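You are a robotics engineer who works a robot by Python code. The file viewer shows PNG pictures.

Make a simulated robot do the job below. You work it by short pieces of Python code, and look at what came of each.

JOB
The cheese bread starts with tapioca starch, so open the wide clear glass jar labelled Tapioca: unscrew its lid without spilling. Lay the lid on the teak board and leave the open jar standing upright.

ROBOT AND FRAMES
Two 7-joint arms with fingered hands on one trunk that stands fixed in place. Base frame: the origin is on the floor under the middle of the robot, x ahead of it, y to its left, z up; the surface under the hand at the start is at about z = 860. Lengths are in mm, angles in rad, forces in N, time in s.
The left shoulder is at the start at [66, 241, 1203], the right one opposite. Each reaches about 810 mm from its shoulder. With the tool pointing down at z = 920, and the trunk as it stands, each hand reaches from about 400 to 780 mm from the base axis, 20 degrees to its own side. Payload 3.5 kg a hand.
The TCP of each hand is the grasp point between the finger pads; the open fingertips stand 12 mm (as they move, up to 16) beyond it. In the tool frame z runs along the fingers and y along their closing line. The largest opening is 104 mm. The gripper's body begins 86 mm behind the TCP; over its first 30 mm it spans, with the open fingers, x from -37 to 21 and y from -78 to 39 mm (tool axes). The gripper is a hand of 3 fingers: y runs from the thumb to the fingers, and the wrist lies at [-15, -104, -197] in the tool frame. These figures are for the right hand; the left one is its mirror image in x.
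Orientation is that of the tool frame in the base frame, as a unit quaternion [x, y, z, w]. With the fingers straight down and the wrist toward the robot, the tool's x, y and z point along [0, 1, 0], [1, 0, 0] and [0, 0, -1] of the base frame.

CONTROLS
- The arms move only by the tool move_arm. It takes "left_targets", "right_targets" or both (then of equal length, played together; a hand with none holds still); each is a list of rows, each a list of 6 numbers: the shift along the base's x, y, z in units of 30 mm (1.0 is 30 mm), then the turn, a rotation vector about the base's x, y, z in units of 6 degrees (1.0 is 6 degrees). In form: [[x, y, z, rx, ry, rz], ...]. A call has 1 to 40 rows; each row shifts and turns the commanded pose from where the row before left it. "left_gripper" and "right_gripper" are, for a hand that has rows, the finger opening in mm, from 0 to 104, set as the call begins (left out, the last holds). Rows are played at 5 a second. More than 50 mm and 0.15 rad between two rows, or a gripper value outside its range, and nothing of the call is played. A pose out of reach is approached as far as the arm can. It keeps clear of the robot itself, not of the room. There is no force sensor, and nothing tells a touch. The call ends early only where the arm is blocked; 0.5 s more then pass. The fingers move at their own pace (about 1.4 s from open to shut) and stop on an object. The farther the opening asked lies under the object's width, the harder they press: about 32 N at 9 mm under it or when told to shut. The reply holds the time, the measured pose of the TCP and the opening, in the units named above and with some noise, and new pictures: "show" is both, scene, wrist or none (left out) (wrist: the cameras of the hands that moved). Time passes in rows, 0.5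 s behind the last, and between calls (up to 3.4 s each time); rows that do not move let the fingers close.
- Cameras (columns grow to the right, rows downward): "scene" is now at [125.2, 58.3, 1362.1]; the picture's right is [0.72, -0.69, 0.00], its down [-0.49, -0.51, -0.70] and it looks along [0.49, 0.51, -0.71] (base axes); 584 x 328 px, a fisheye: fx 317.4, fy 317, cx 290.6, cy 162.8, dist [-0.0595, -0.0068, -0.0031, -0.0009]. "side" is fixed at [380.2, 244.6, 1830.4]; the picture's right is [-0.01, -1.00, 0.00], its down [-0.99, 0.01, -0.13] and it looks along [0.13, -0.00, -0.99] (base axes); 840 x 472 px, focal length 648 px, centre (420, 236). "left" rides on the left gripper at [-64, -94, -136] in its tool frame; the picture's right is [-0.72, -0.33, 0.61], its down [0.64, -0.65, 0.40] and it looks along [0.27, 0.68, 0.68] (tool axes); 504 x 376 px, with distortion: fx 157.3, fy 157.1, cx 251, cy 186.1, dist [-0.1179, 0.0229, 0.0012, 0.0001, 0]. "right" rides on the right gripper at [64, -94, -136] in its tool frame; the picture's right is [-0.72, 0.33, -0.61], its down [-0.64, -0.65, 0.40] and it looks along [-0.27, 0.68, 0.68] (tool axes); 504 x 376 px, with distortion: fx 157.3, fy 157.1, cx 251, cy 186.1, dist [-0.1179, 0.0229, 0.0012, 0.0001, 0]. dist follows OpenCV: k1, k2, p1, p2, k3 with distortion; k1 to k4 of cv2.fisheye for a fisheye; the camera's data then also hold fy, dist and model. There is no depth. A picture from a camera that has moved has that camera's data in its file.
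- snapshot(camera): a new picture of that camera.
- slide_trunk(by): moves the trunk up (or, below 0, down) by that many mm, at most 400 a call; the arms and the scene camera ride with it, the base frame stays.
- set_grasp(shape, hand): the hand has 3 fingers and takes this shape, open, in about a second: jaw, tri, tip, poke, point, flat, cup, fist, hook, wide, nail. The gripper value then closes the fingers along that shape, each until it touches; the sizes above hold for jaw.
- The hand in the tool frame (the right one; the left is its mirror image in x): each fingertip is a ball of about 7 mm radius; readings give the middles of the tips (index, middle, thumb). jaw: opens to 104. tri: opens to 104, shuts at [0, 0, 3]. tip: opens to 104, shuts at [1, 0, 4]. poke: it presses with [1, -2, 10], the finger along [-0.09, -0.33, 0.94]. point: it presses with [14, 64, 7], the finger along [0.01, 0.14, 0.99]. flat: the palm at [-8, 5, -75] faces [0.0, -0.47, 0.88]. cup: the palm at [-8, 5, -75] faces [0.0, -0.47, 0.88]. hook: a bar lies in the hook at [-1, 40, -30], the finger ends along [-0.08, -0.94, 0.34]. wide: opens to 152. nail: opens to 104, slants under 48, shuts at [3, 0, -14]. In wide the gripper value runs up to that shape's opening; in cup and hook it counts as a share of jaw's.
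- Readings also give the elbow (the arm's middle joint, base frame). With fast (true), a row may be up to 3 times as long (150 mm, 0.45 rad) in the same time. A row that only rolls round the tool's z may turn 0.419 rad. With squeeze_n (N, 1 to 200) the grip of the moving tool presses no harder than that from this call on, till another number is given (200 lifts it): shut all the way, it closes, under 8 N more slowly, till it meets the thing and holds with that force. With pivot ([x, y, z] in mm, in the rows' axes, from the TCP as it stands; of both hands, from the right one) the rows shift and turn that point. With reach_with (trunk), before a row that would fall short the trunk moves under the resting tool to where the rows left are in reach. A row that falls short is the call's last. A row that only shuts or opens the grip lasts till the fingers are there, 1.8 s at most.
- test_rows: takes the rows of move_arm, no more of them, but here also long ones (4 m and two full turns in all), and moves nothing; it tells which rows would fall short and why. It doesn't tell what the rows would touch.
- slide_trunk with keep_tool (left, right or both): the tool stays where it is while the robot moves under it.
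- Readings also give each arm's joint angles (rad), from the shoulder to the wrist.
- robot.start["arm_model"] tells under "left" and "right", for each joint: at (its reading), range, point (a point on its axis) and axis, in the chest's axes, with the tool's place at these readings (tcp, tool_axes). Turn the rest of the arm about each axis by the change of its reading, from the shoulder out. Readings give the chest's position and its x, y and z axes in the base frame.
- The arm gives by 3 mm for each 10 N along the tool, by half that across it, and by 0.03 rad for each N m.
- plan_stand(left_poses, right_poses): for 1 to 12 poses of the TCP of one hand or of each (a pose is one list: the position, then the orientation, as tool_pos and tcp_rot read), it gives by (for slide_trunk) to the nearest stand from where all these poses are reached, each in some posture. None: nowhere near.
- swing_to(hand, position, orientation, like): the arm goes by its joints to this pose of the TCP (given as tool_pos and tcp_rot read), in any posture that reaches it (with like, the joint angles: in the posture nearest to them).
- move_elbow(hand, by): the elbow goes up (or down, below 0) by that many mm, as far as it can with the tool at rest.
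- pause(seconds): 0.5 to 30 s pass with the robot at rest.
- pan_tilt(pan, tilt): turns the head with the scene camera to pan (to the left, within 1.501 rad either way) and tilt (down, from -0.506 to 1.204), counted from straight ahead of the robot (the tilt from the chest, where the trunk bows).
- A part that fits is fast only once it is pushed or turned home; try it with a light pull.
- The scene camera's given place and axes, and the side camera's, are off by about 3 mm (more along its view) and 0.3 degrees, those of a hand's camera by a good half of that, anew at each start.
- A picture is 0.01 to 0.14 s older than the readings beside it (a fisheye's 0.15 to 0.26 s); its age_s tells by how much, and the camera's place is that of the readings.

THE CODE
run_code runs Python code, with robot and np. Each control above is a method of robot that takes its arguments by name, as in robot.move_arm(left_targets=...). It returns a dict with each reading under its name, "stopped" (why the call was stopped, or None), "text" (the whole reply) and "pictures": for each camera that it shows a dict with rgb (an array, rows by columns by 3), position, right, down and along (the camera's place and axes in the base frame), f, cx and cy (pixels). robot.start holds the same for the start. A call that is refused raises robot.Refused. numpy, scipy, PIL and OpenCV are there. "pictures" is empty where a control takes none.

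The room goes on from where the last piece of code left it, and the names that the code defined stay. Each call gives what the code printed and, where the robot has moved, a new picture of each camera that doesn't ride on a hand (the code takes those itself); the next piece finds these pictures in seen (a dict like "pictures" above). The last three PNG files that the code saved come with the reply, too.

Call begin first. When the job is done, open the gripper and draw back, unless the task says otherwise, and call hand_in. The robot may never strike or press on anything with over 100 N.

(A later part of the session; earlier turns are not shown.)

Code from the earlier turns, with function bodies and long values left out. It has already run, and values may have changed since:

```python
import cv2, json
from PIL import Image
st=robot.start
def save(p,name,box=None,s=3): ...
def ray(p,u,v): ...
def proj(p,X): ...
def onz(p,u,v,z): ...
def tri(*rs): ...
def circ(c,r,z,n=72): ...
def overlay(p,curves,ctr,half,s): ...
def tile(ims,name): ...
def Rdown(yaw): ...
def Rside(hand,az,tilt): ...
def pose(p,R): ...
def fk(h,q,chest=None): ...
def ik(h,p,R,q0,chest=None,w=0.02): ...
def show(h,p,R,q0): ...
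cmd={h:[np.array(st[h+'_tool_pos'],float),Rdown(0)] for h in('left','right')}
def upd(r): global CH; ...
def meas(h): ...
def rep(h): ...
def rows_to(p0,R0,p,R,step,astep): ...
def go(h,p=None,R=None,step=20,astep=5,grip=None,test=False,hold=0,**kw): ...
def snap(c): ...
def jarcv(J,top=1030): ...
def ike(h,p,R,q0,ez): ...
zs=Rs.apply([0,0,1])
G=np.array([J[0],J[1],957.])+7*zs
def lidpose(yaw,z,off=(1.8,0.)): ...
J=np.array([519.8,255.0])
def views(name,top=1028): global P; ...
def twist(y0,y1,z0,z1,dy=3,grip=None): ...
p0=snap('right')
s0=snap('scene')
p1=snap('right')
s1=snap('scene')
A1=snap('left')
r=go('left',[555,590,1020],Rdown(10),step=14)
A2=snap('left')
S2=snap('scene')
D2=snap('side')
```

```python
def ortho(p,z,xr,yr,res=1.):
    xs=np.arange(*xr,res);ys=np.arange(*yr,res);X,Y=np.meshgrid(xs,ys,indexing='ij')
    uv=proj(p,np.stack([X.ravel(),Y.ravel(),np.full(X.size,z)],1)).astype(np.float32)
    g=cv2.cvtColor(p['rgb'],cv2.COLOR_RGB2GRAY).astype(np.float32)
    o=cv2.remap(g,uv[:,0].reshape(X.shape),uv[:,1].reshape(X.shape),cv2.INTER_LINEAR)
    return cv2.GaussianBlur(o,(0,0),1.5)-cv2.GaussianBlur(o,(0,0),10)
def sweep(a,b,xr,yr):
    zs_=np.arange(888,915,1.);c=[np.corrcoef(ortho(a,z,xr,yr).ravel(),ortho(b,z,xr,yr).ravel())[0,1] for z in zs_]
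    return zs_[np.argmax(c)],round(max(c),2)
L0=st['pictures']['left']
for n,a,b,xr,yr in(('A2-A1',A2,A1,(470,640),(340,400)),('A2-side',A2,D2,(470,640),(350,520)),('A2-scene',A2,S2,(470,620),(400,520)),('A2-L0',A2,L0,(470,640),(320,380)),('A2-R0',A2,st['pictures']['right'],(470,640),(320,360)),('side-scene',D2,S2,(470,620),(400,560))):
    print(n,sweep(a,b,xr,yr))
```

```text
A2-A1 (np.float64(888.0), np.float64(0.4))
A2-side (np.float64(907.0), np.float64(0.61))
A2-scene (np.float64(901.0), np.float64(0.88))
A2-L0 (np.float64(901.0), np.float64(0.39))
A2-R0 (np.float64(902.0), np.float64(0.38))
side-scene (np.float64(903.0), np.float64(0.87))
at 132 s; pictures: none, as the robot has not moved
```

```python
go('left',[555,590,945],step=12)
r=go('left',[555,590,922],step=5,hold=1);print(r['left_fingertips'])
Lc=np.array([554,592.])
P={c:snap(c) for c in('left','scene','right')}
cvs=[(circ(Lc,43.5,902),'cyan')]
tile([overlay(P['scene'],cvs,[*Lc,915],40,9),overlay(P['left'],cvs,[*Lc,915],60,6)],'a.png')
```

```text
left t 133.6 pos [555.  590.9 945.1] dpos [0.  0.9 0.1] drot [ 0.03 -0.32 -0.18] grip 86.5 
   q [-0.45, 1.831, 0.552, 1.311, 1.761, -0.841, 0.07] elbow [174.6, 527.0, 1154.5] stopped None
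left t 135.0 pos [555.2 591.9 922.2] dpos [0.2 1.9 0.2] drot [ 0.03 -0.32 -0.18] grip 86.5 
   q [-0.501, 1.827, 0.538, 1.318, 1.765, -0.775, 0.075] elbow [177.6, 526.7, 1150.7] stopped None
[[-6.7, 46.9, 4.4], [11.7, 47.6, 3.9], [-0.4, -47.9, 4.0]]
at 135 s; pictures: scene, side, a.png
```

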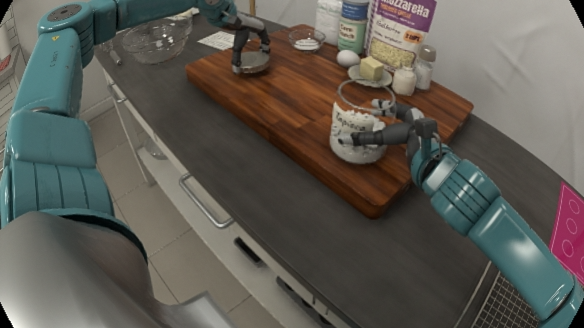

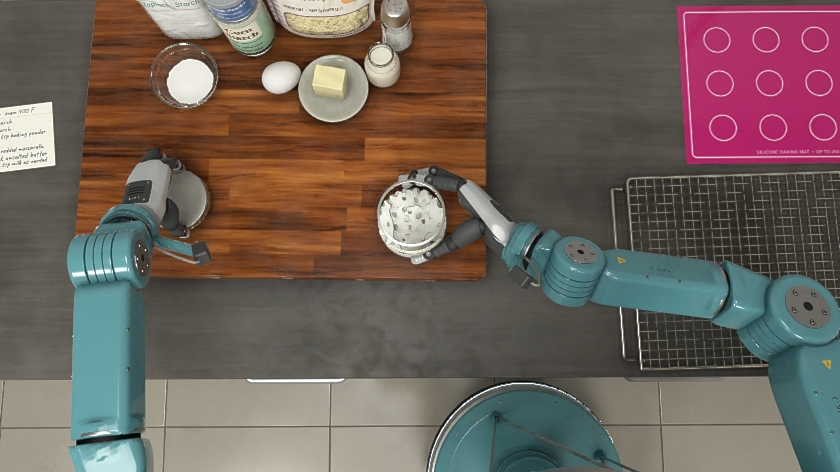

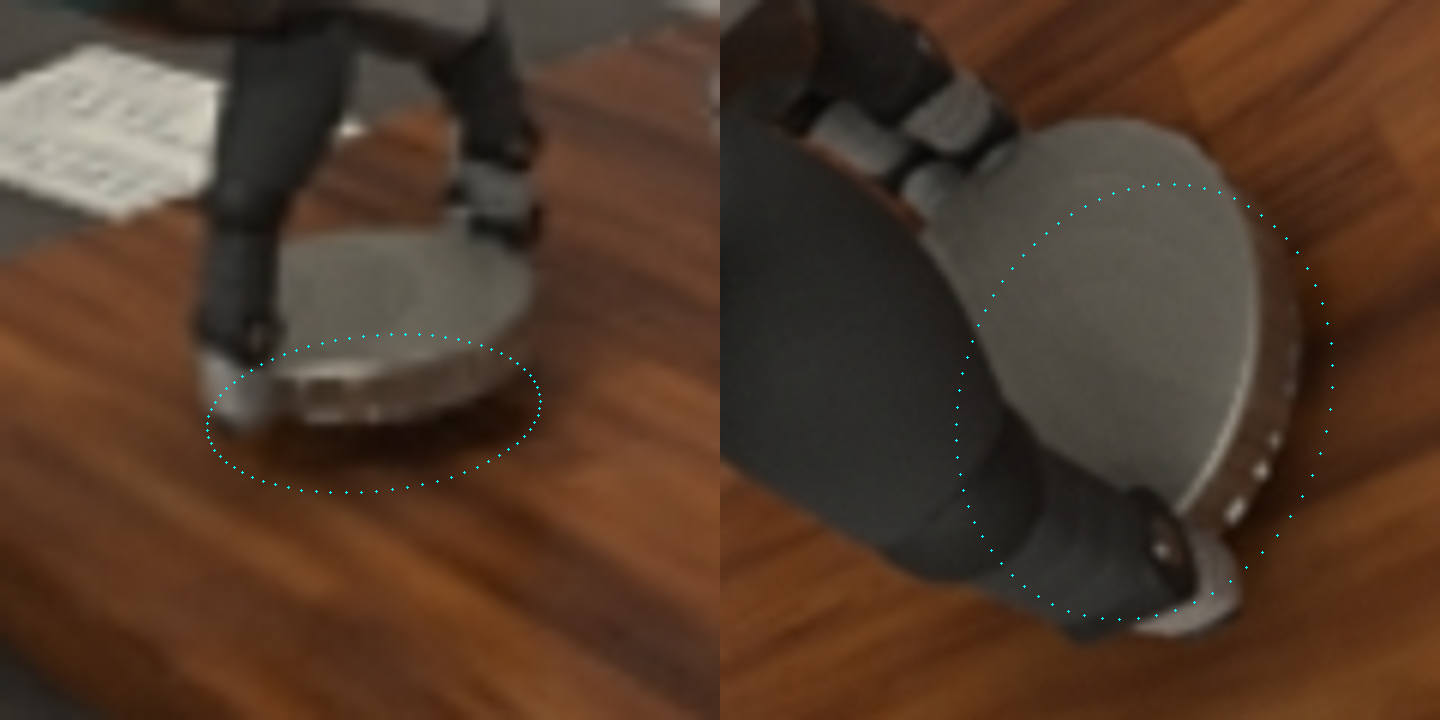

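```python
r=go('left',[555,590,917],step=2.5,hold=1);print(r['left_fingertips'])
r=go('left',[555,590,913.5],step=2,hold=1);print(r['left_fingertips'])
P={c:snap(c) for c in('left','scene')}
tile([overlay(P['scene'],cvs,[*Lc,915],40,9),overlay(P['left'],cvs,[*Lc,915],60,6)],'a.png')
```

```text
left t 135.7 pos [553.8 592.1 917. ] dpos [-1.2  2.1  0. ] drot [ 0.03 -0.32 -0.18] grip 86.5 
   q [-0.51, 1.824, 0.534, 1.319, 1.765, -0.763, 0.073] elbow [177.4, 531.0, 1151.5] stopped None
[[-6.7, 46.9, 4.4], [11.7, 47.6, 3.9], [-0.4, -47.9, 4.0]]
left t 136.3 pos [554.7 592.4 913.2] dpos [-0.3  2.4 -0.3] drot [ 0.03 -0.32 -0.18] grip 86.5 
   q [-0.518, 1.824, 0.532, 1.319, 1.766, -0.752, 0.075] elbow [177.7, 530.4, 1150.8] stopped None
[[-6.7, 46.9, 4.4], [11.7, 47.6, 3.9], [-0.4, -47.9, 4.0]]
at 136 s; pictures: scene, side, a.png
```

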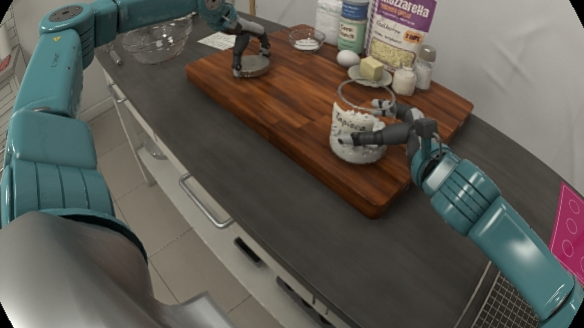

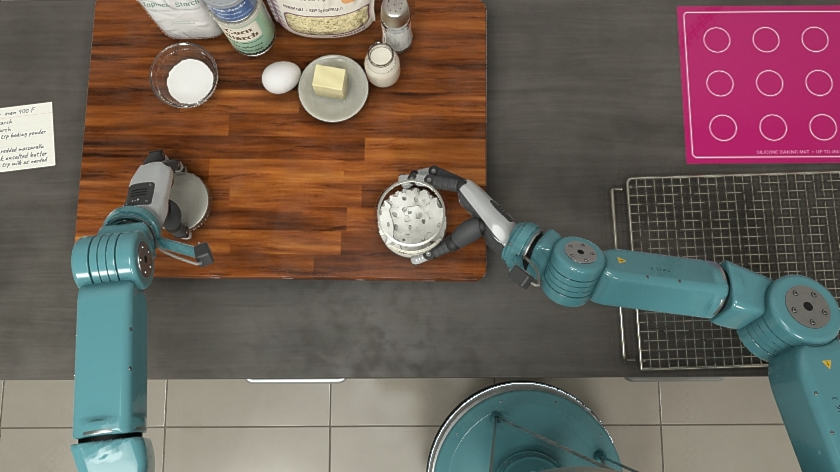

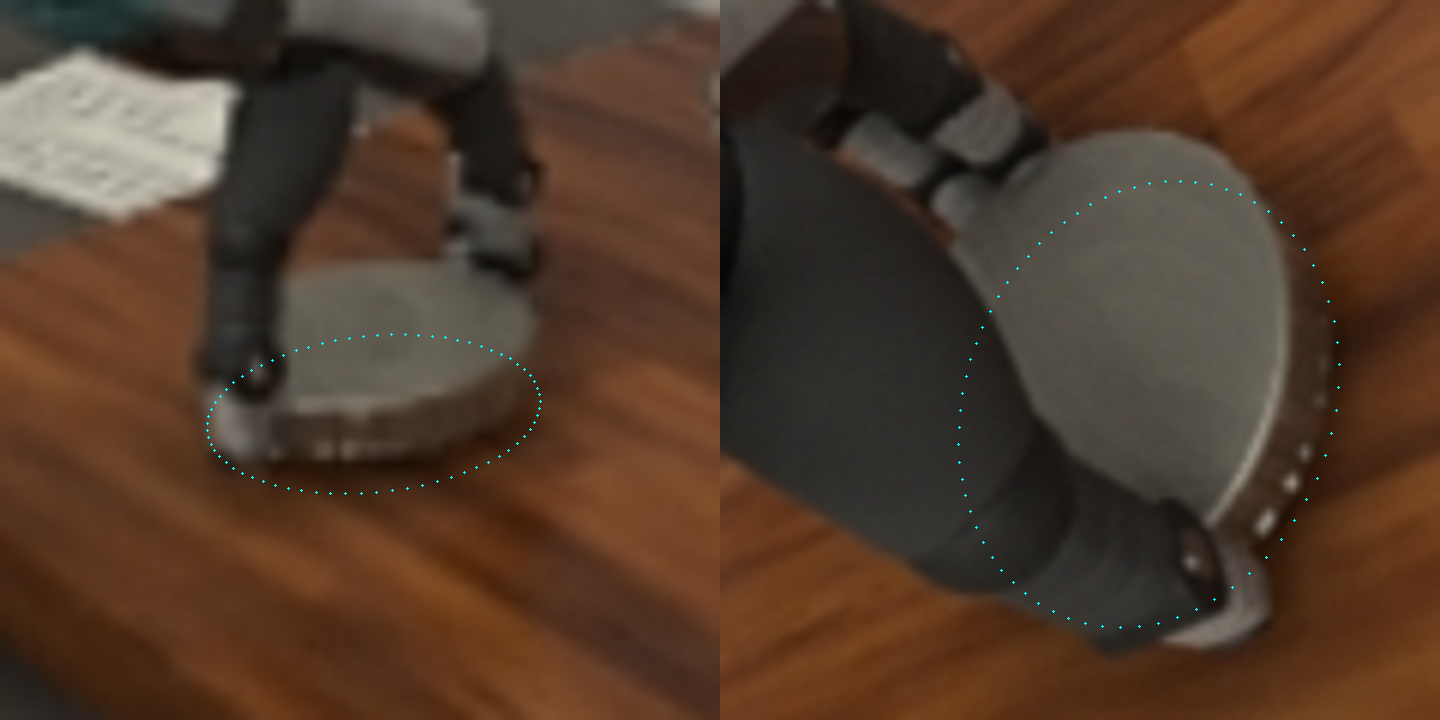

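```python
r=go('left',[555,590,910.5],step=1.5,hold=1);print(r['left_fingertips'])
r=go('left',grip=104,hold=3);print(r['left_fingertips'])
r=go('left',[555,590,950],step=7)
r=go('left',[545,590,1060],step=15)
P={c:snap(c) for c in('left','scene','side')}
tile([overlay(P['scene'],cvs,[*Lc,915],40,8),overlay(P['left'],cvs,[*Lc,915],50,6)],'a.png')
```

```text
left t 137.0 pos [555.6 592.3 911.2] dpos [0.6 2.3 0.7] drot [ 0.04 -0.48 -0.18] grip 86.3 
   q [-0.524, 1.824, 0.531, 1.321, 1.765, -0.742, 0.077] elbow [177.7, 530.4, 1150.8] stopped None
[[-6.7, 46.9, 4.4], [11.7, 47.6, 3.9], [-0.4, -47.9, 4.0]]
left t 142.8 pos [555.7 591.2 910.6] dpos [0.7 1.2 0.1] drot [ 0.04 -0.48 -0.18] grip 98.3 
   q [-0.525, 1.822, 0.531, 1.321, 1.765, -0.742, 0.077] elbow [177.7, 530.4, 1150.8] stopped None
[[-6.4, 57.4, 3.7], [11.1, 59.8, 4.4], [-0.4, -58.7, 2.8]]
left t 144.5 pos [555.  590.5 950.1] dpos [0.  0.5 0.1] drot [-0.06 -0.25 -0.18] grip 98.6 
   q [-0.435, 1.831, 0.545, 1.314, 1.759, -0.85, 0.073] elbow [176.4, 529.5, 1159.0] stopped None
left t 146.5 pos [ 544.9  591.9 1061.2] dpos [-0.1  1.9  1.2] drot [-0.06 -0.25 -0.18] grip 98.6 
   q [-0.248, 1.915, 0.613, 1.208, 1.813, -1.129, 0.016] elbow [173.8, 520.1, 1190.9] stopped None
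at 147 s; pictures: scene, side, a.png
```

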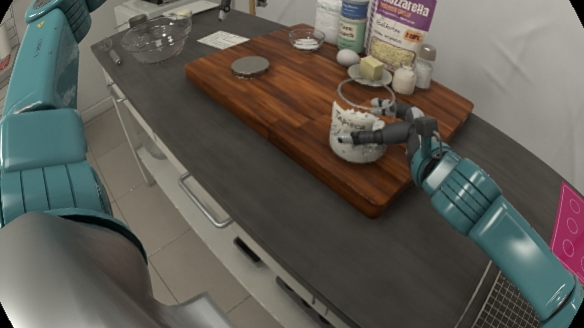

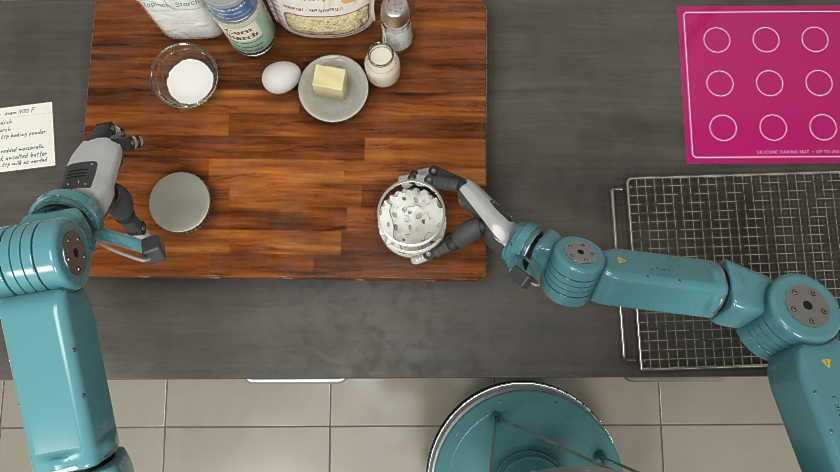

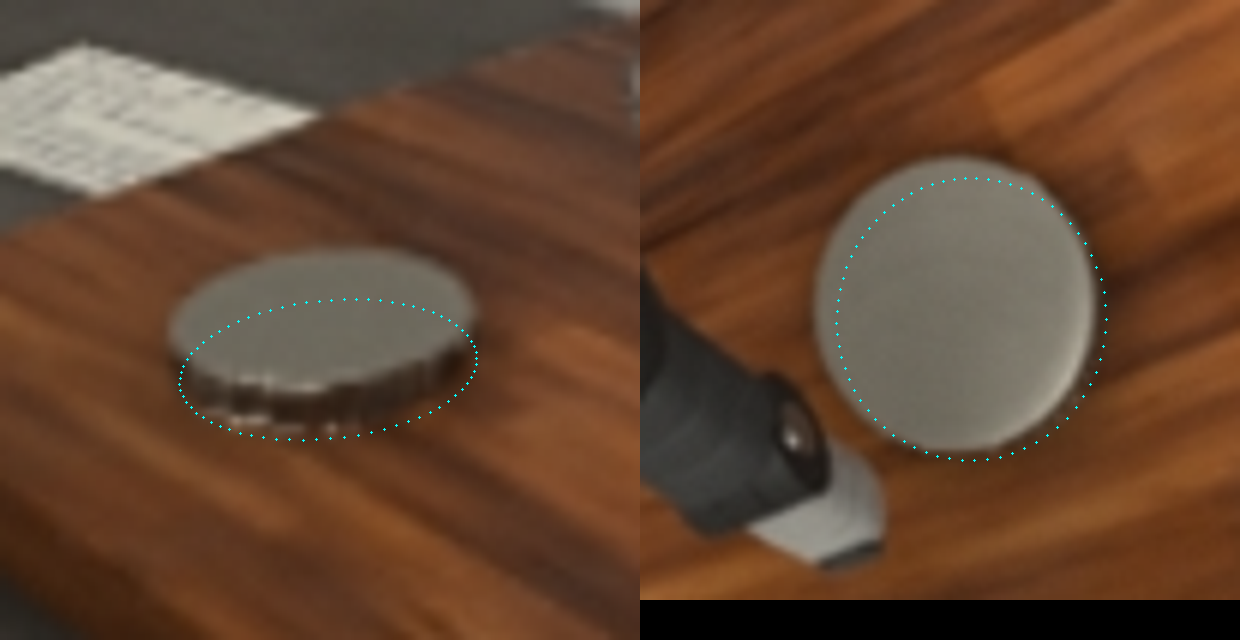

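```python
r=go('right',grip=112,hold=2);print(r['right_fingertips'])
r=go('right',grip=138,hold=2);print(r['right_fingertips'])
go('right',G-50*zs,step=6)
go('right',G-125*zs,step=12)
go('right',[520,0,1120],step=18)
P={c:snap(c) for c in('left','scene','side','right')}
def jar2(J): return [(circ(J,42,1026),'red'),(circ(J,47.5,908),'cyan'),(circ(J,47.5,990),'lime')]
tile([overlay(P['side'],jar2(J),[*J,980],50,6),overlay(P['scene'],jar2(J),[*J,970],64,5),overlay(P['right'],jar2(J),[*J,970],50,6)],'a.png')
for az,t in((-60,20),(-75,20)):
  Rl=Rside('left',az,t);z=Rl.apply([0,0,1])
  for c,back in (([520,255,957],110),([520,255,957],0),([558,447,957],0),([558,447,957],110)):
    q=np.array([.5,.8,.3,1.8,1.2,-.8,.3])
    for ez in (1000,1100):
        q,e,pts=ike('left',np.array(c)-back*z,Rl,q,ez);print(az,c,back,q,round(e,1),pts[3],pts[5])
```

```text
right t 148.1 pos [521.4 258.3 954.6] dpos [ 1.02  0.29 -0.01] drot [0.08 0.09 0.08] grip 112.8 
   q [1.433, 0.019, -1.447, 1.51, 0.358, -0.548, 2.236] elbow [384.4, -219.5, 993.0] stopped None
[[6.0, 62.4, -0.2], [-11.0, 63.3, 1.4], [-0.1, -64.1, -0.9]]
right t 149.3 pos [521.5 258.3 954.6] dpos [ 1.12  0.29 -0.01] drot [ 0.09 -0.04 -0.01] grip 138.0 
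   q [1.433, 0.019, -1.447, 1.51, 0.358, -0.548, 2.236] elbow [384.4, -219.5, 993.0] stopped None
[[5.9, 75.2, -7.6], [-10.4, 76.5, -7.5], [0.3, -77.3, -7.4]]
right t 151.5 pos [527.3 212.3 971.1] dpos [ 0.38  0.81 -0.61] drot [ 0.04 -0.09  0.05] grip 137.9 
   q [1.478, 0.169, -1.442, 1.649, 0.435, -0.55, 2.22] elbow [389.1, -261.9, 1008.0] stopped None
right t 153.4 pos [536.1 142.9 998.5] dpos [-0.63  1.2   1.14] drot [0.08 0.09 0.08] grip 137.9 
   q [1.557, 0.393, -1.456, 1.798, 0.586, -0.489, 2.168] elbow [379.0, -329.9, 1036.1] stopped None
right t 156.3 pos [ 521.2   -2.  1118.6] dpos [ 1.2 -2.  -1.4] drot [ 0.09 -0.04 -0.01] grip 137.9 
   q [2.073, 0.859, -1.672, 2.039, 1.361, -0.325, 1.796] elbow [306.4, -453.1, 1162.8] stopped None
-60 [520, 255, 957] 110 [-0.61  1.05  0.87  2.3   1.43 -0.48  1.21] 0.0 [  12.71  513.33 1000.  ] [ 282.64  457.31 1047.8 ]
-60 [520, 255, 957] 110 [-1.1   1.18  1.18  2.3   1.42 -0.22  1.33] 0.1 [  13.48  530.21 1069.5 ] [ 282.75  457.32 1047.88]
-60 [520, 255, 957] 0 [-0.    1.24  0.02  2.32  0.46 -0.48  2.12] 0.0 [ 103.82  526.09 1000.  ] [ 334.32  367.8  1010.17]
-60 [520, 255, 957] 0 [ 1.54  1.55 -1.69  2.32 -0.17 -0.42  2.95] 0.2 [ 130.27  541.83 1090.13] [ 334.38  367.8  1010.5 ]
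-60 [558, 447, 957] 0 [-0.07  1.21  0.35  1.68  2.06 -0.52  0.48] 0.0 [  94.75  526.16 1000.  ] [ 372.32  559.79 1010.19]
-60 [558, 447, 957] 0 [-0.63  1.46  0.63  1.68  2.81 -0.32 -0.07] 0.5 [ 100.25  542.53 1073.71] [ 372.37  559.59 1010.92]
-60 [558, 447, 957] 110 [-0.21  1.16  0.73  1.47  2.17 -0.88  0.33] 0.0 [  74.46  525.25 1000.  ] [ 320.64  649.31 1047.82]
-60 [558, 447, 957] 110 [-1.1   1.36  1.21  1.47  2.81 -0.67 -0.06] 0.1 [  64.97  541.56 1083.39] [ 320.7   649.35 1047.87]
-75 [520, 255, 957] 110 [-0.28  1.17  0.62  1.97  2.07 -0.68  0.54] 0.0 [  67.7   524.63 1000.  ] [ 343.09  511.85 1047.81]
-75 [520, 255, 957] 110 [-1.1   1.37  1.18  1.97  2.63 -0.44  0.11] 0.1 [  67.23  541.78 1083.19] [ 343.16  511.87 1047.85]
-75 [520, 255, 957] 0 [ 0.11  1.23  0.    2.12  1.54 -0.37  1.02] 0.0 [ 114.36  525.66 1000.  ] [ 369.84  412.   1010.18]
-75 [520, 255, 957] 0 [ 1.61  1.53 -1.71  2.12  2.81 -0.02 -0.07] 0.2 [ 135.15  541.28 1090.92] [ 369.86  411.93 1010.51]
-75 [558, 447, 957] 0 [ 0.36  1.21  0.02  1.36  2.33 -0.9   0.12] 0.0 [ 140.25  522.91 1000.  ] [ 407.84  604.01 1010.2 ]
-75 [558, 447, 957] 0 [ 0.59  1.43 -0.51  1.37  2.81 -0.76 -0.16] 0.6 [ 140.37  537.79 1059.74] [ 407.87  603.8  1011.06]
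-75 [558, 447, 957] 110 [ 0.7   1.11  0.2   0.92  2.02 -1.41  0.09] 0.0 [ 181.81  513.36 1000.  ] [ 381.09  703.85 1047.82]
-75 [558, 447, 957] 110 [ 1.06  1.43 -0.87  0.92  2.81 -1.17 -0.18] 0.3 [ 158.41  536.14 1072.25] [ 381.13  703.78 1048.28]
at 156 s; pictures: scene, side, a.png
```

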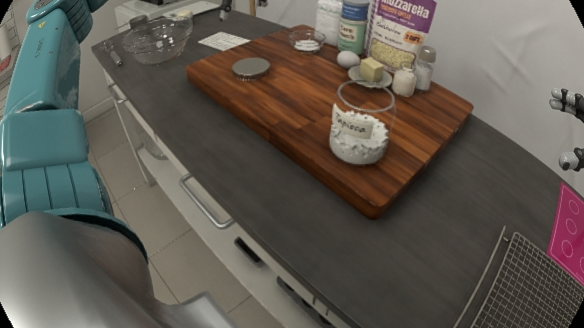

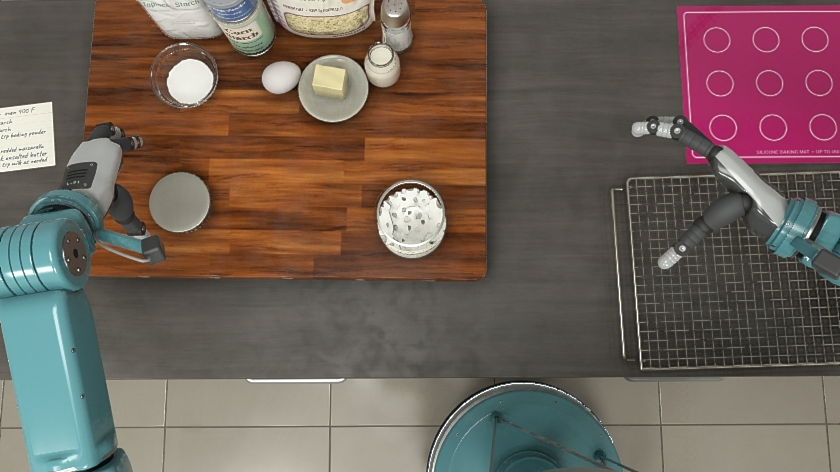

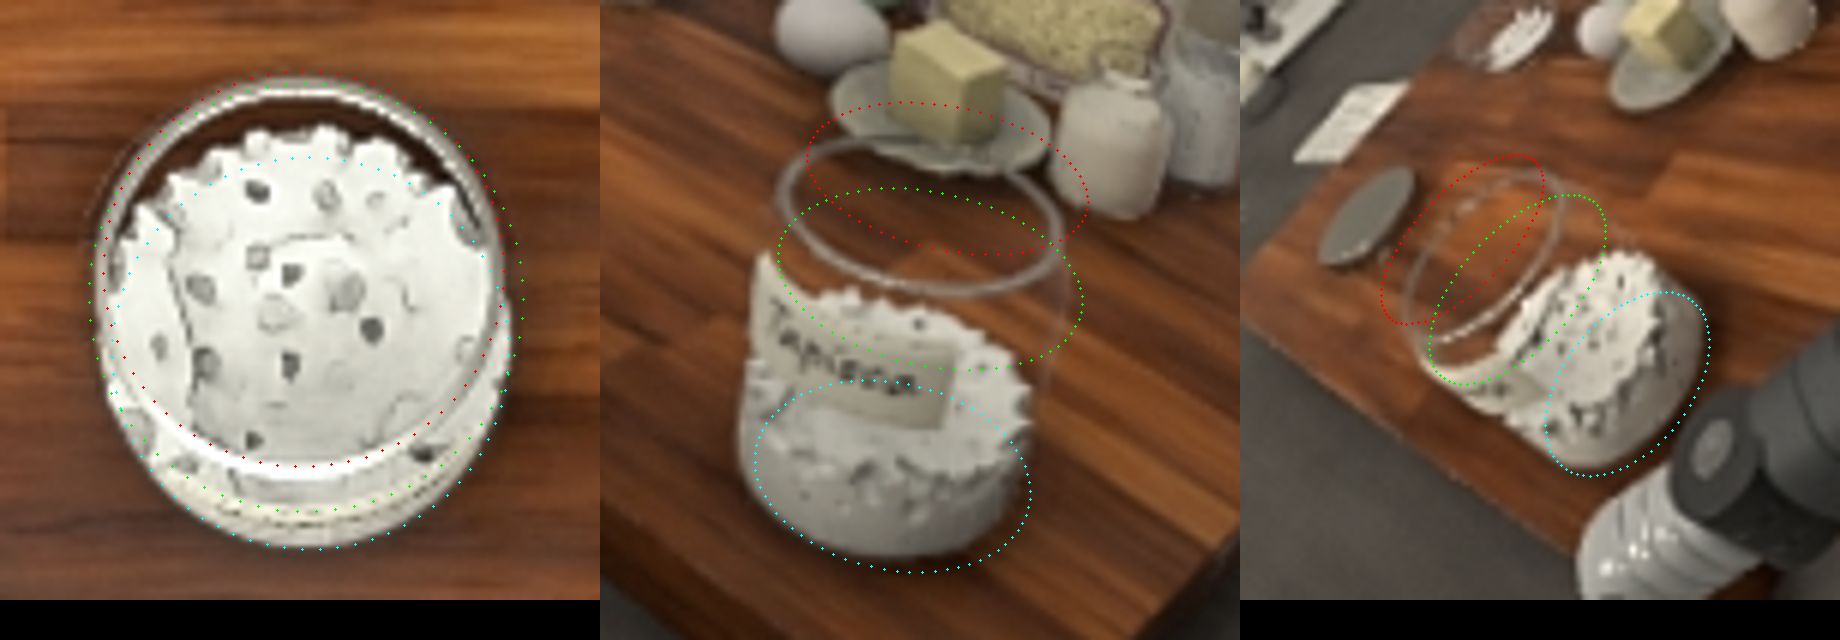

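```python
J=np.array([519.6,256.])
Rl=Rside('left',-70,20);zl=Rl.apply([0,0,1])
GL=np.array([J[0],J[1],957.])+7*zl
preL=GL-135*zl
hi=np.array([485,440,1090.])
t=go('left',hi,Rl,step=15,astep=5,test=True);print(t)
assert t.startswith('every row')
go('left',hi,Rl,step=15,astep=5)
r=upd(robot.set_grasp(shape='wide',hand='left'));print(r['left_grip_width'],r['left_fingertips'])
print(preL,go('left',preL,test=True,step=12))
```

```text
every row is in reach
left fingertips at the last pose, as now bent (base frame): [[542.0, 457.0, 1095.0], [541.0, 462.0, 1079.0], [431.0, 419.0, 1089.0]]
left t 159.6 pos [ 486.   440.8 1090.8] dpos [1.  0.8 0.8] drot [0.17 0.06 0.06] grip 98.6 
   q [-0.098, 1.175, 0.871, 1.775, 2.004, -1.052, 0.709] elbow [85.6, 527.1, 1003.0] stopped None
150.4 [[-5.6, 79.5, -12.0], [11.7, 82.9, -11.3], [-0.6, -83.1, -14.1]]
[ 478.46  369.03 1000.78] every row is in reach
left fingertips at the last pose, as now bent (base frame): [[550.0, 407.0, 1011.0], [551.0, 414.0, 995.0], [396.0, 354.0, 1006.0]]
at 161 s; pictures: scene, side
```

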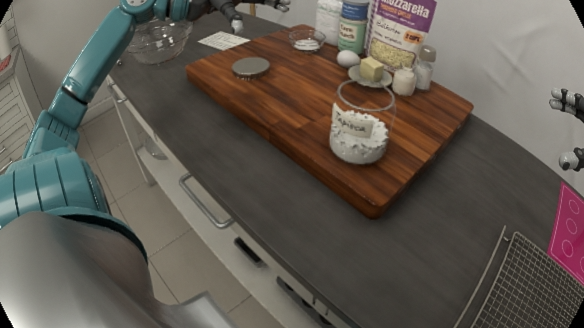

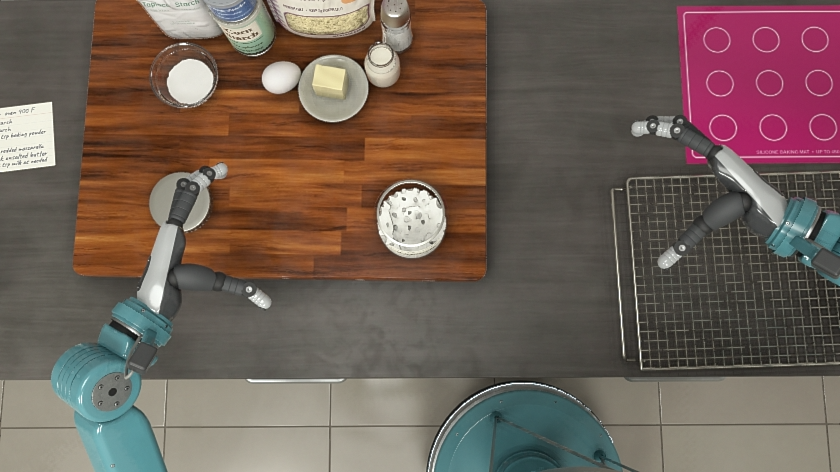

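```python
go('left',preL,step=12)
go('left',GL-70*zl,step=10)
P={c:snap(c) for c in('left','scene','side')}
def jar2(J): return [(circ(J,42.5,1011),'red'),(circ(J,47.5,908),'cyan'),(circ(J,47.5,990),'lime')]
tile([overlay(P['left'],jar2(J),[*J,970],90,4),overlay(P['side'],jar2(J),[*J,980],90,4)],'a.png')
```

```text
left t 163.0 pos [ 478.5  371.4 1000.6] dpos [ 0.04  2.37 -0.18] drot [-0.24 -0.24  0.04] grip 152.1 
   q [-0.218, 0.977, 0.728, 2.047, 1.822, -0.829, 0.726] elbow [52.9, 500.0, 958.3] stopped None
left t 164.8 pos [499.3 312.5 977.9] dpos [-0.05  0.87 -0.65] drot [-0.24 -0.24  0.04] grip 152.1 
   q [-0.171, 1.044, 0.487, 2.147, 1.609, -0.611, 0.92] elbow [66.7, 508.4, 964.9] stopped None
at 165 s; pictures: scene, side, a.png
```

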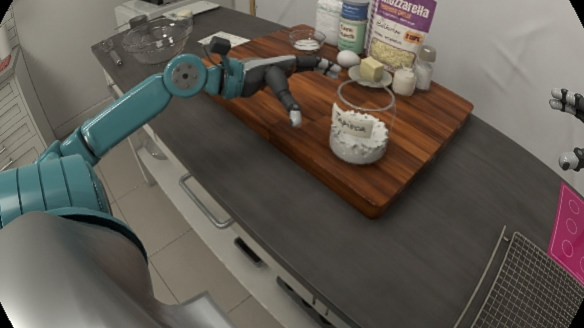

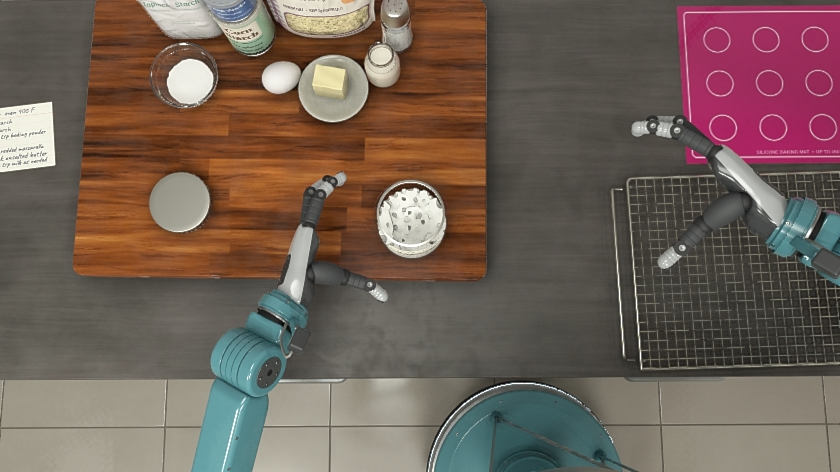

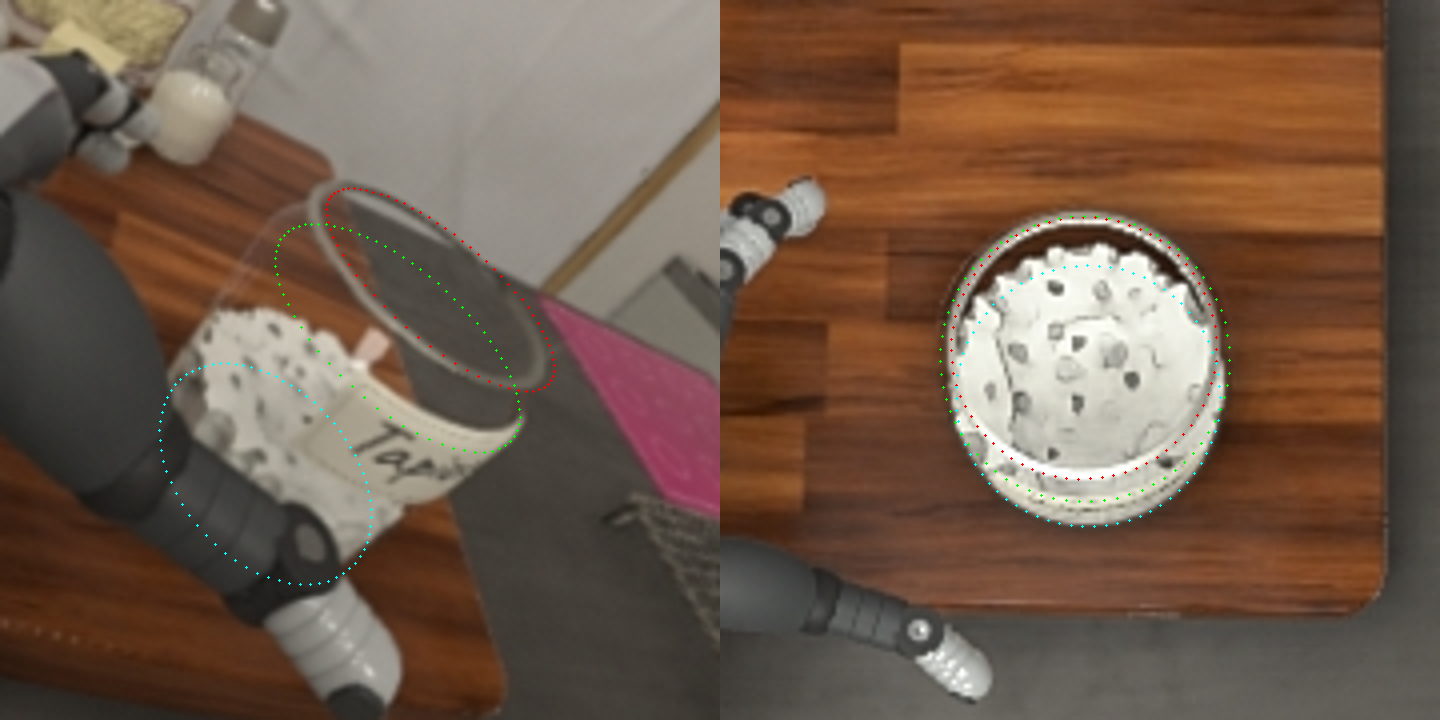

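```python
J=np.array([520.5,256.5])
GL=np.array([J[0],J[1],960.])+5*zl+[0,-1,0]
go('left',GL,step=6,grip=138)
ims=[]
for g in (116,105,96,75):
    r=go('left',grip=g,hold=2);print(r['left_fingertips'])
    if g in(116,75): ims.append(overlay(snap('side'),jar2(J)[:1],[*J,980],70,5))
ims.append(overlay(snap('scene'),[],[*J,960],80,3))
tile(ims,'a.png')
```

```text
left t 167.5 pos [522.5 253.  958.1] dpos [ 0.39  1.92 -0.19] drot [-0.24 -0.24  0.04] grip 137.7 
   q [0.086, 1.059, 0.099, 2.192, 1.199, -0.518, 1.274] elbow [107.2, 504.9, 955.5] stopped None
left t 169.2 pos [522.4 253.2 958.2] dpos [ 0.29  2.12 -0.09] drot [-0.24 -0.24  0.04] grip 117.5 
   q [0.086, 1.059, 0.101, 2.192, 1.201, -0.518, 1.274] elbow [108.4, 504.8, 954.5] stopped None
[[-6.0, 63.8, -1.4], [11.3, 64.8, 1.3], [-0.3, -65.4, -1.8]]
left t 170.6 pos [522.2 253.  959.1] dpos [0.09 1.92 0.81] drot [-0.28 -0.13  0.04] grip 103.8 
   q [0.082, 1.061, 0.103, 2.192, 1.203, -0.518, 1.274] elbow [108.4, 504.8, 954.5] stopped None
[[-6.2, 61.7, 1.0], [11.4, 54.7, 3.7], [0.0, -61.5, 0.4]]
left t 171.7 pos [522.5 252.8 959.1] dpos [0.39 1.72 0.81] drot [-0.42 -0.23  0.1 ] grip 103.7 
   q [0.084, 1.059, 0.101, 2.19, 1.204, -0.517, 1.272] elbow [108.4, 504.8, 954.5] stopped None
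[[-6.3, 59.3, 1.2], [10.8, 53.3, 4.2], [-0.3, -59.9, 2.2]]
left t 172.9 pos [522.4 252.7 959.1] dpos [0.29 1.62 0.81] drot [-0.37 -0.26  0.02] grip 96.7 
   q [0.084, 1.059, 0.101, 2.192, 1.203, -0.517, 1.272] elbow [108.4, 504.8, 954.5] stopped None
[[-6.6, 60.0, 1.3], [10.9, 51.7, 4.7], [-0.7, -58.2, 1.9]]
at 173 s; pictures: scene, side, a.png
```

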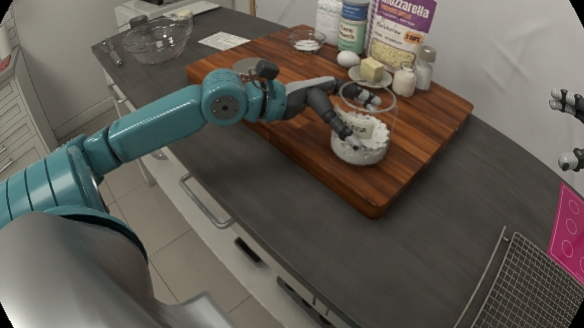

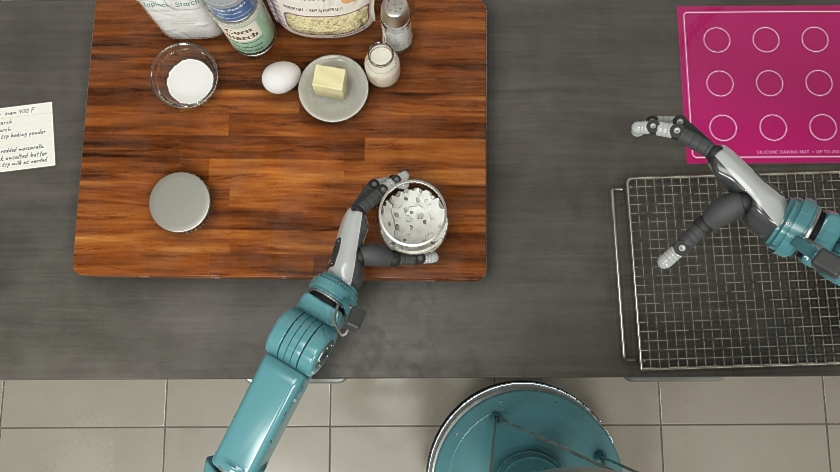

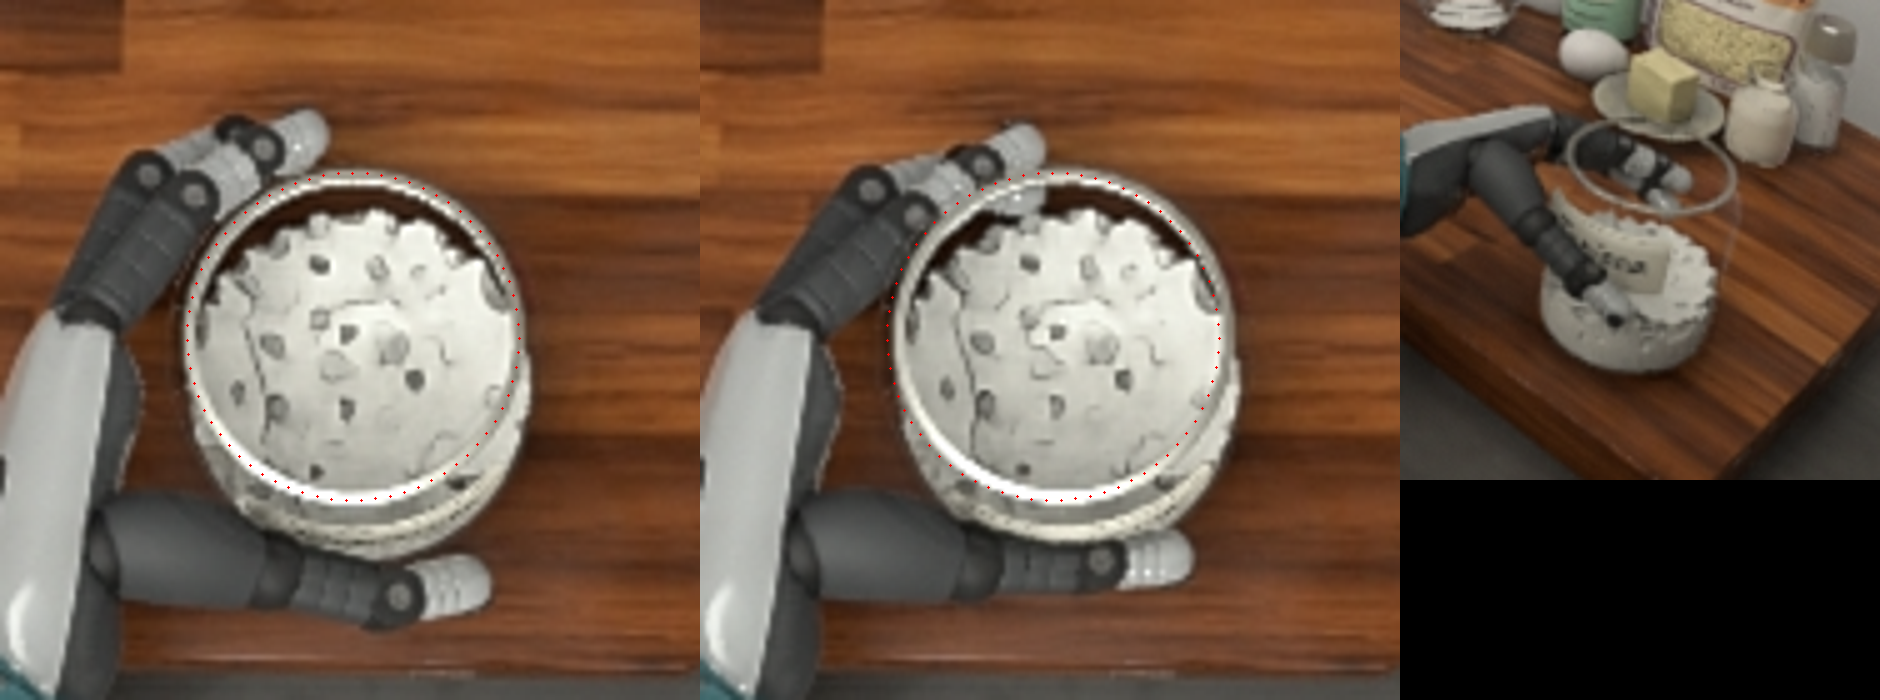

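```python
r=go('left',grip=60,hold=3);print(r['left_fingertips'])
a0=snap('left');s0=snap('scene');r0=snap('right')
r=go('left',GL+[0,0,7],step=2,hold=3);print(r['left_fingertips'])
a1=snap('left');s1=snap('scene');r1=snap('right')
bx=(230,60,470,300)
tile([Image.fromarray(a['rgb']).crop(bx).resize((840,840),Image.BICUBIC) for a in(a0,a1)],'a.png')
tile([overlay(p,jar2(J),[*J,960],60,7) for p in(s0,s1)],'b.png')
```

```text
left t 173.8 pos [522.5 252.8 959.2] dpos [0.39 1.72 0.91] drot [-0.37 -0.26  0.02] grip 96.2 
   q [0.084, 1.059, 0.101, 2.192, 1.203, -0.517, 1.272] elbow [109.5, 504.9, 955.1] stopped None
[[-6.3, 60.7, 1.6], [10.9, 51.7, 4.7], [-0.7, -58.2, 1.9]]
left t 175.3 pos [521.5 253.7 964.2] dpos [-0.61  2.62 -1.09] drot [-0.28 -0.13  0.04] grip 96.3 
   q [0.087, 1.068, 0.115, 2.199, 1.206, -0.531, 1.288] elbow [109.1, 506.9, 957.4] stopped None
[[-6.2, 59.6, 2.7], [10.9, 51.7, 4.7], [0.3, -57.8, 2.7]]
at 175 s; pictures: scene, side, a.png, b.png
```

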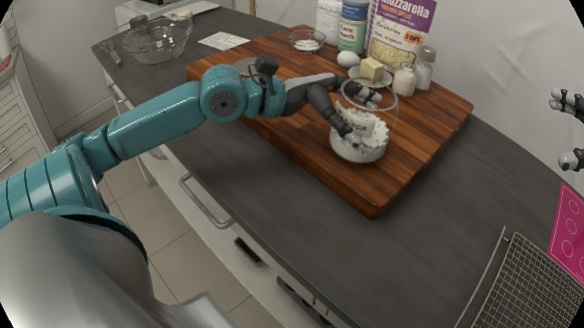

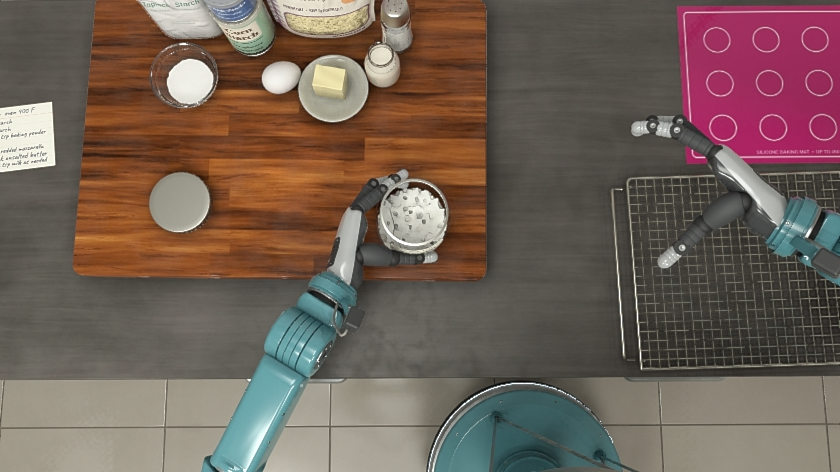

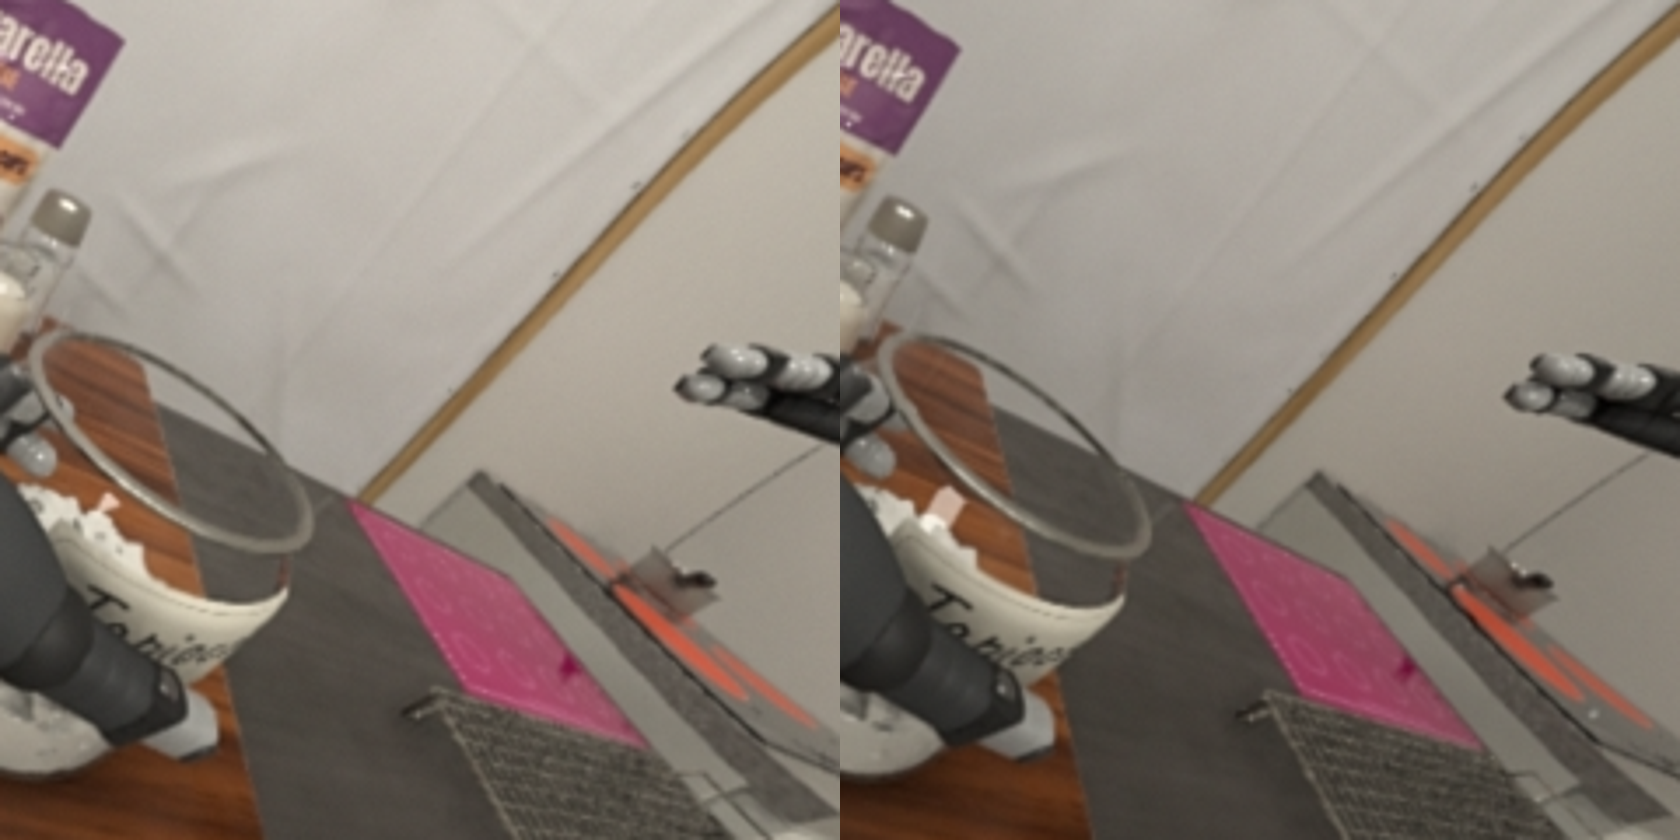

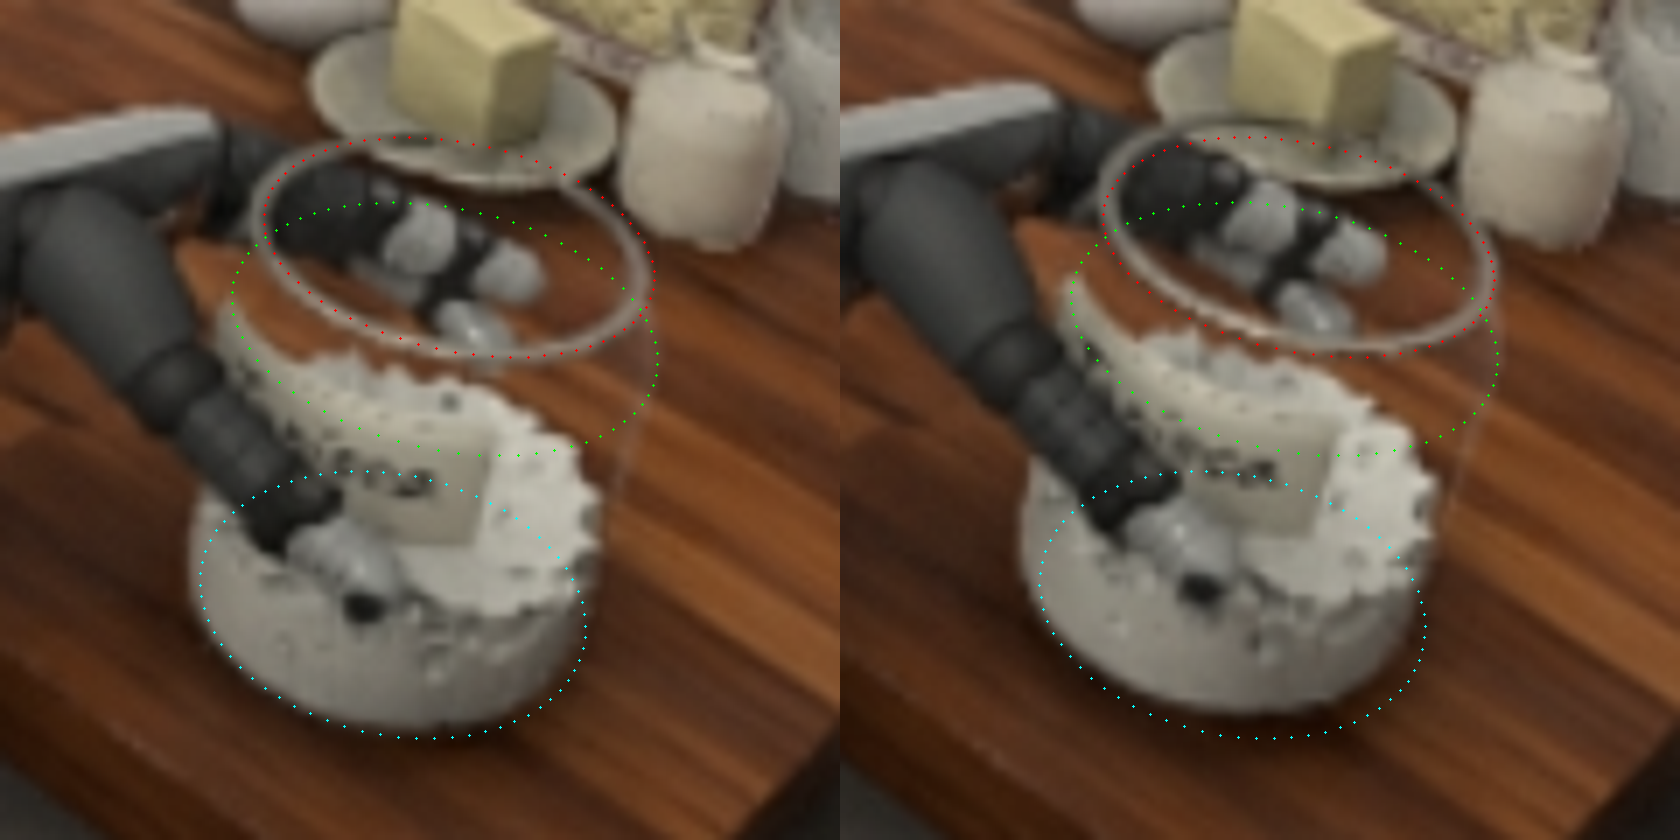

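```python
go('left',GL+[0,0,12],step=2)
T=np.array([558,445,GL[2]+12])
print(go('left',T,step=8,test=True))
r=go('left',(cmd['left'][0]+T)/2,step=7);print(r['left_fingertips'])
a2=snap('left');s2=snap('scene')
bx=(180,130,350,300)
tile([Image.fromarray(a['rgb']).crop(bx).resize((600,600),Image.BICUBIC) for a in(a1,a2)]+[overlay(s2,[],[540,350,960],60,5)],'a.png')
```

```text
left t 176.2 pos [522.  253.3 970.8] dpos [-0.11  2.22  0.51] drot [-0.24 -0.24  0.04] grip 96.7 
   q [0.094, 1.073, 0.124, 2.208, 1.206, -0.543, 1.302] elbow [108.8, 507.8, 957.4] stopped None
every row is in reach
left fingertips at the last pose, as now bent (base frame): [[614.0, 465.0, 975.0], [606.0, 466.0, 958.0], [504.0, 426.0, 970.0]]
left t 179.7 pos [539.6 350.3 972. ] dpos [-0.45  2.26  1.71] drot [-0.28 -0.13  0.04] grip 96.8 
   q [0.049, 1.089, 0.311, 1.906, 1.787, -0.642, 0.71] elbow [103.3, 512.6, 967.1] stopped None
[[-5.6, 59.2, 1.3], [12.0, 52.2, 4.7], [1.4, -56.5, 1.9]]
at 180 s; pictures: scene, side, a.png
```

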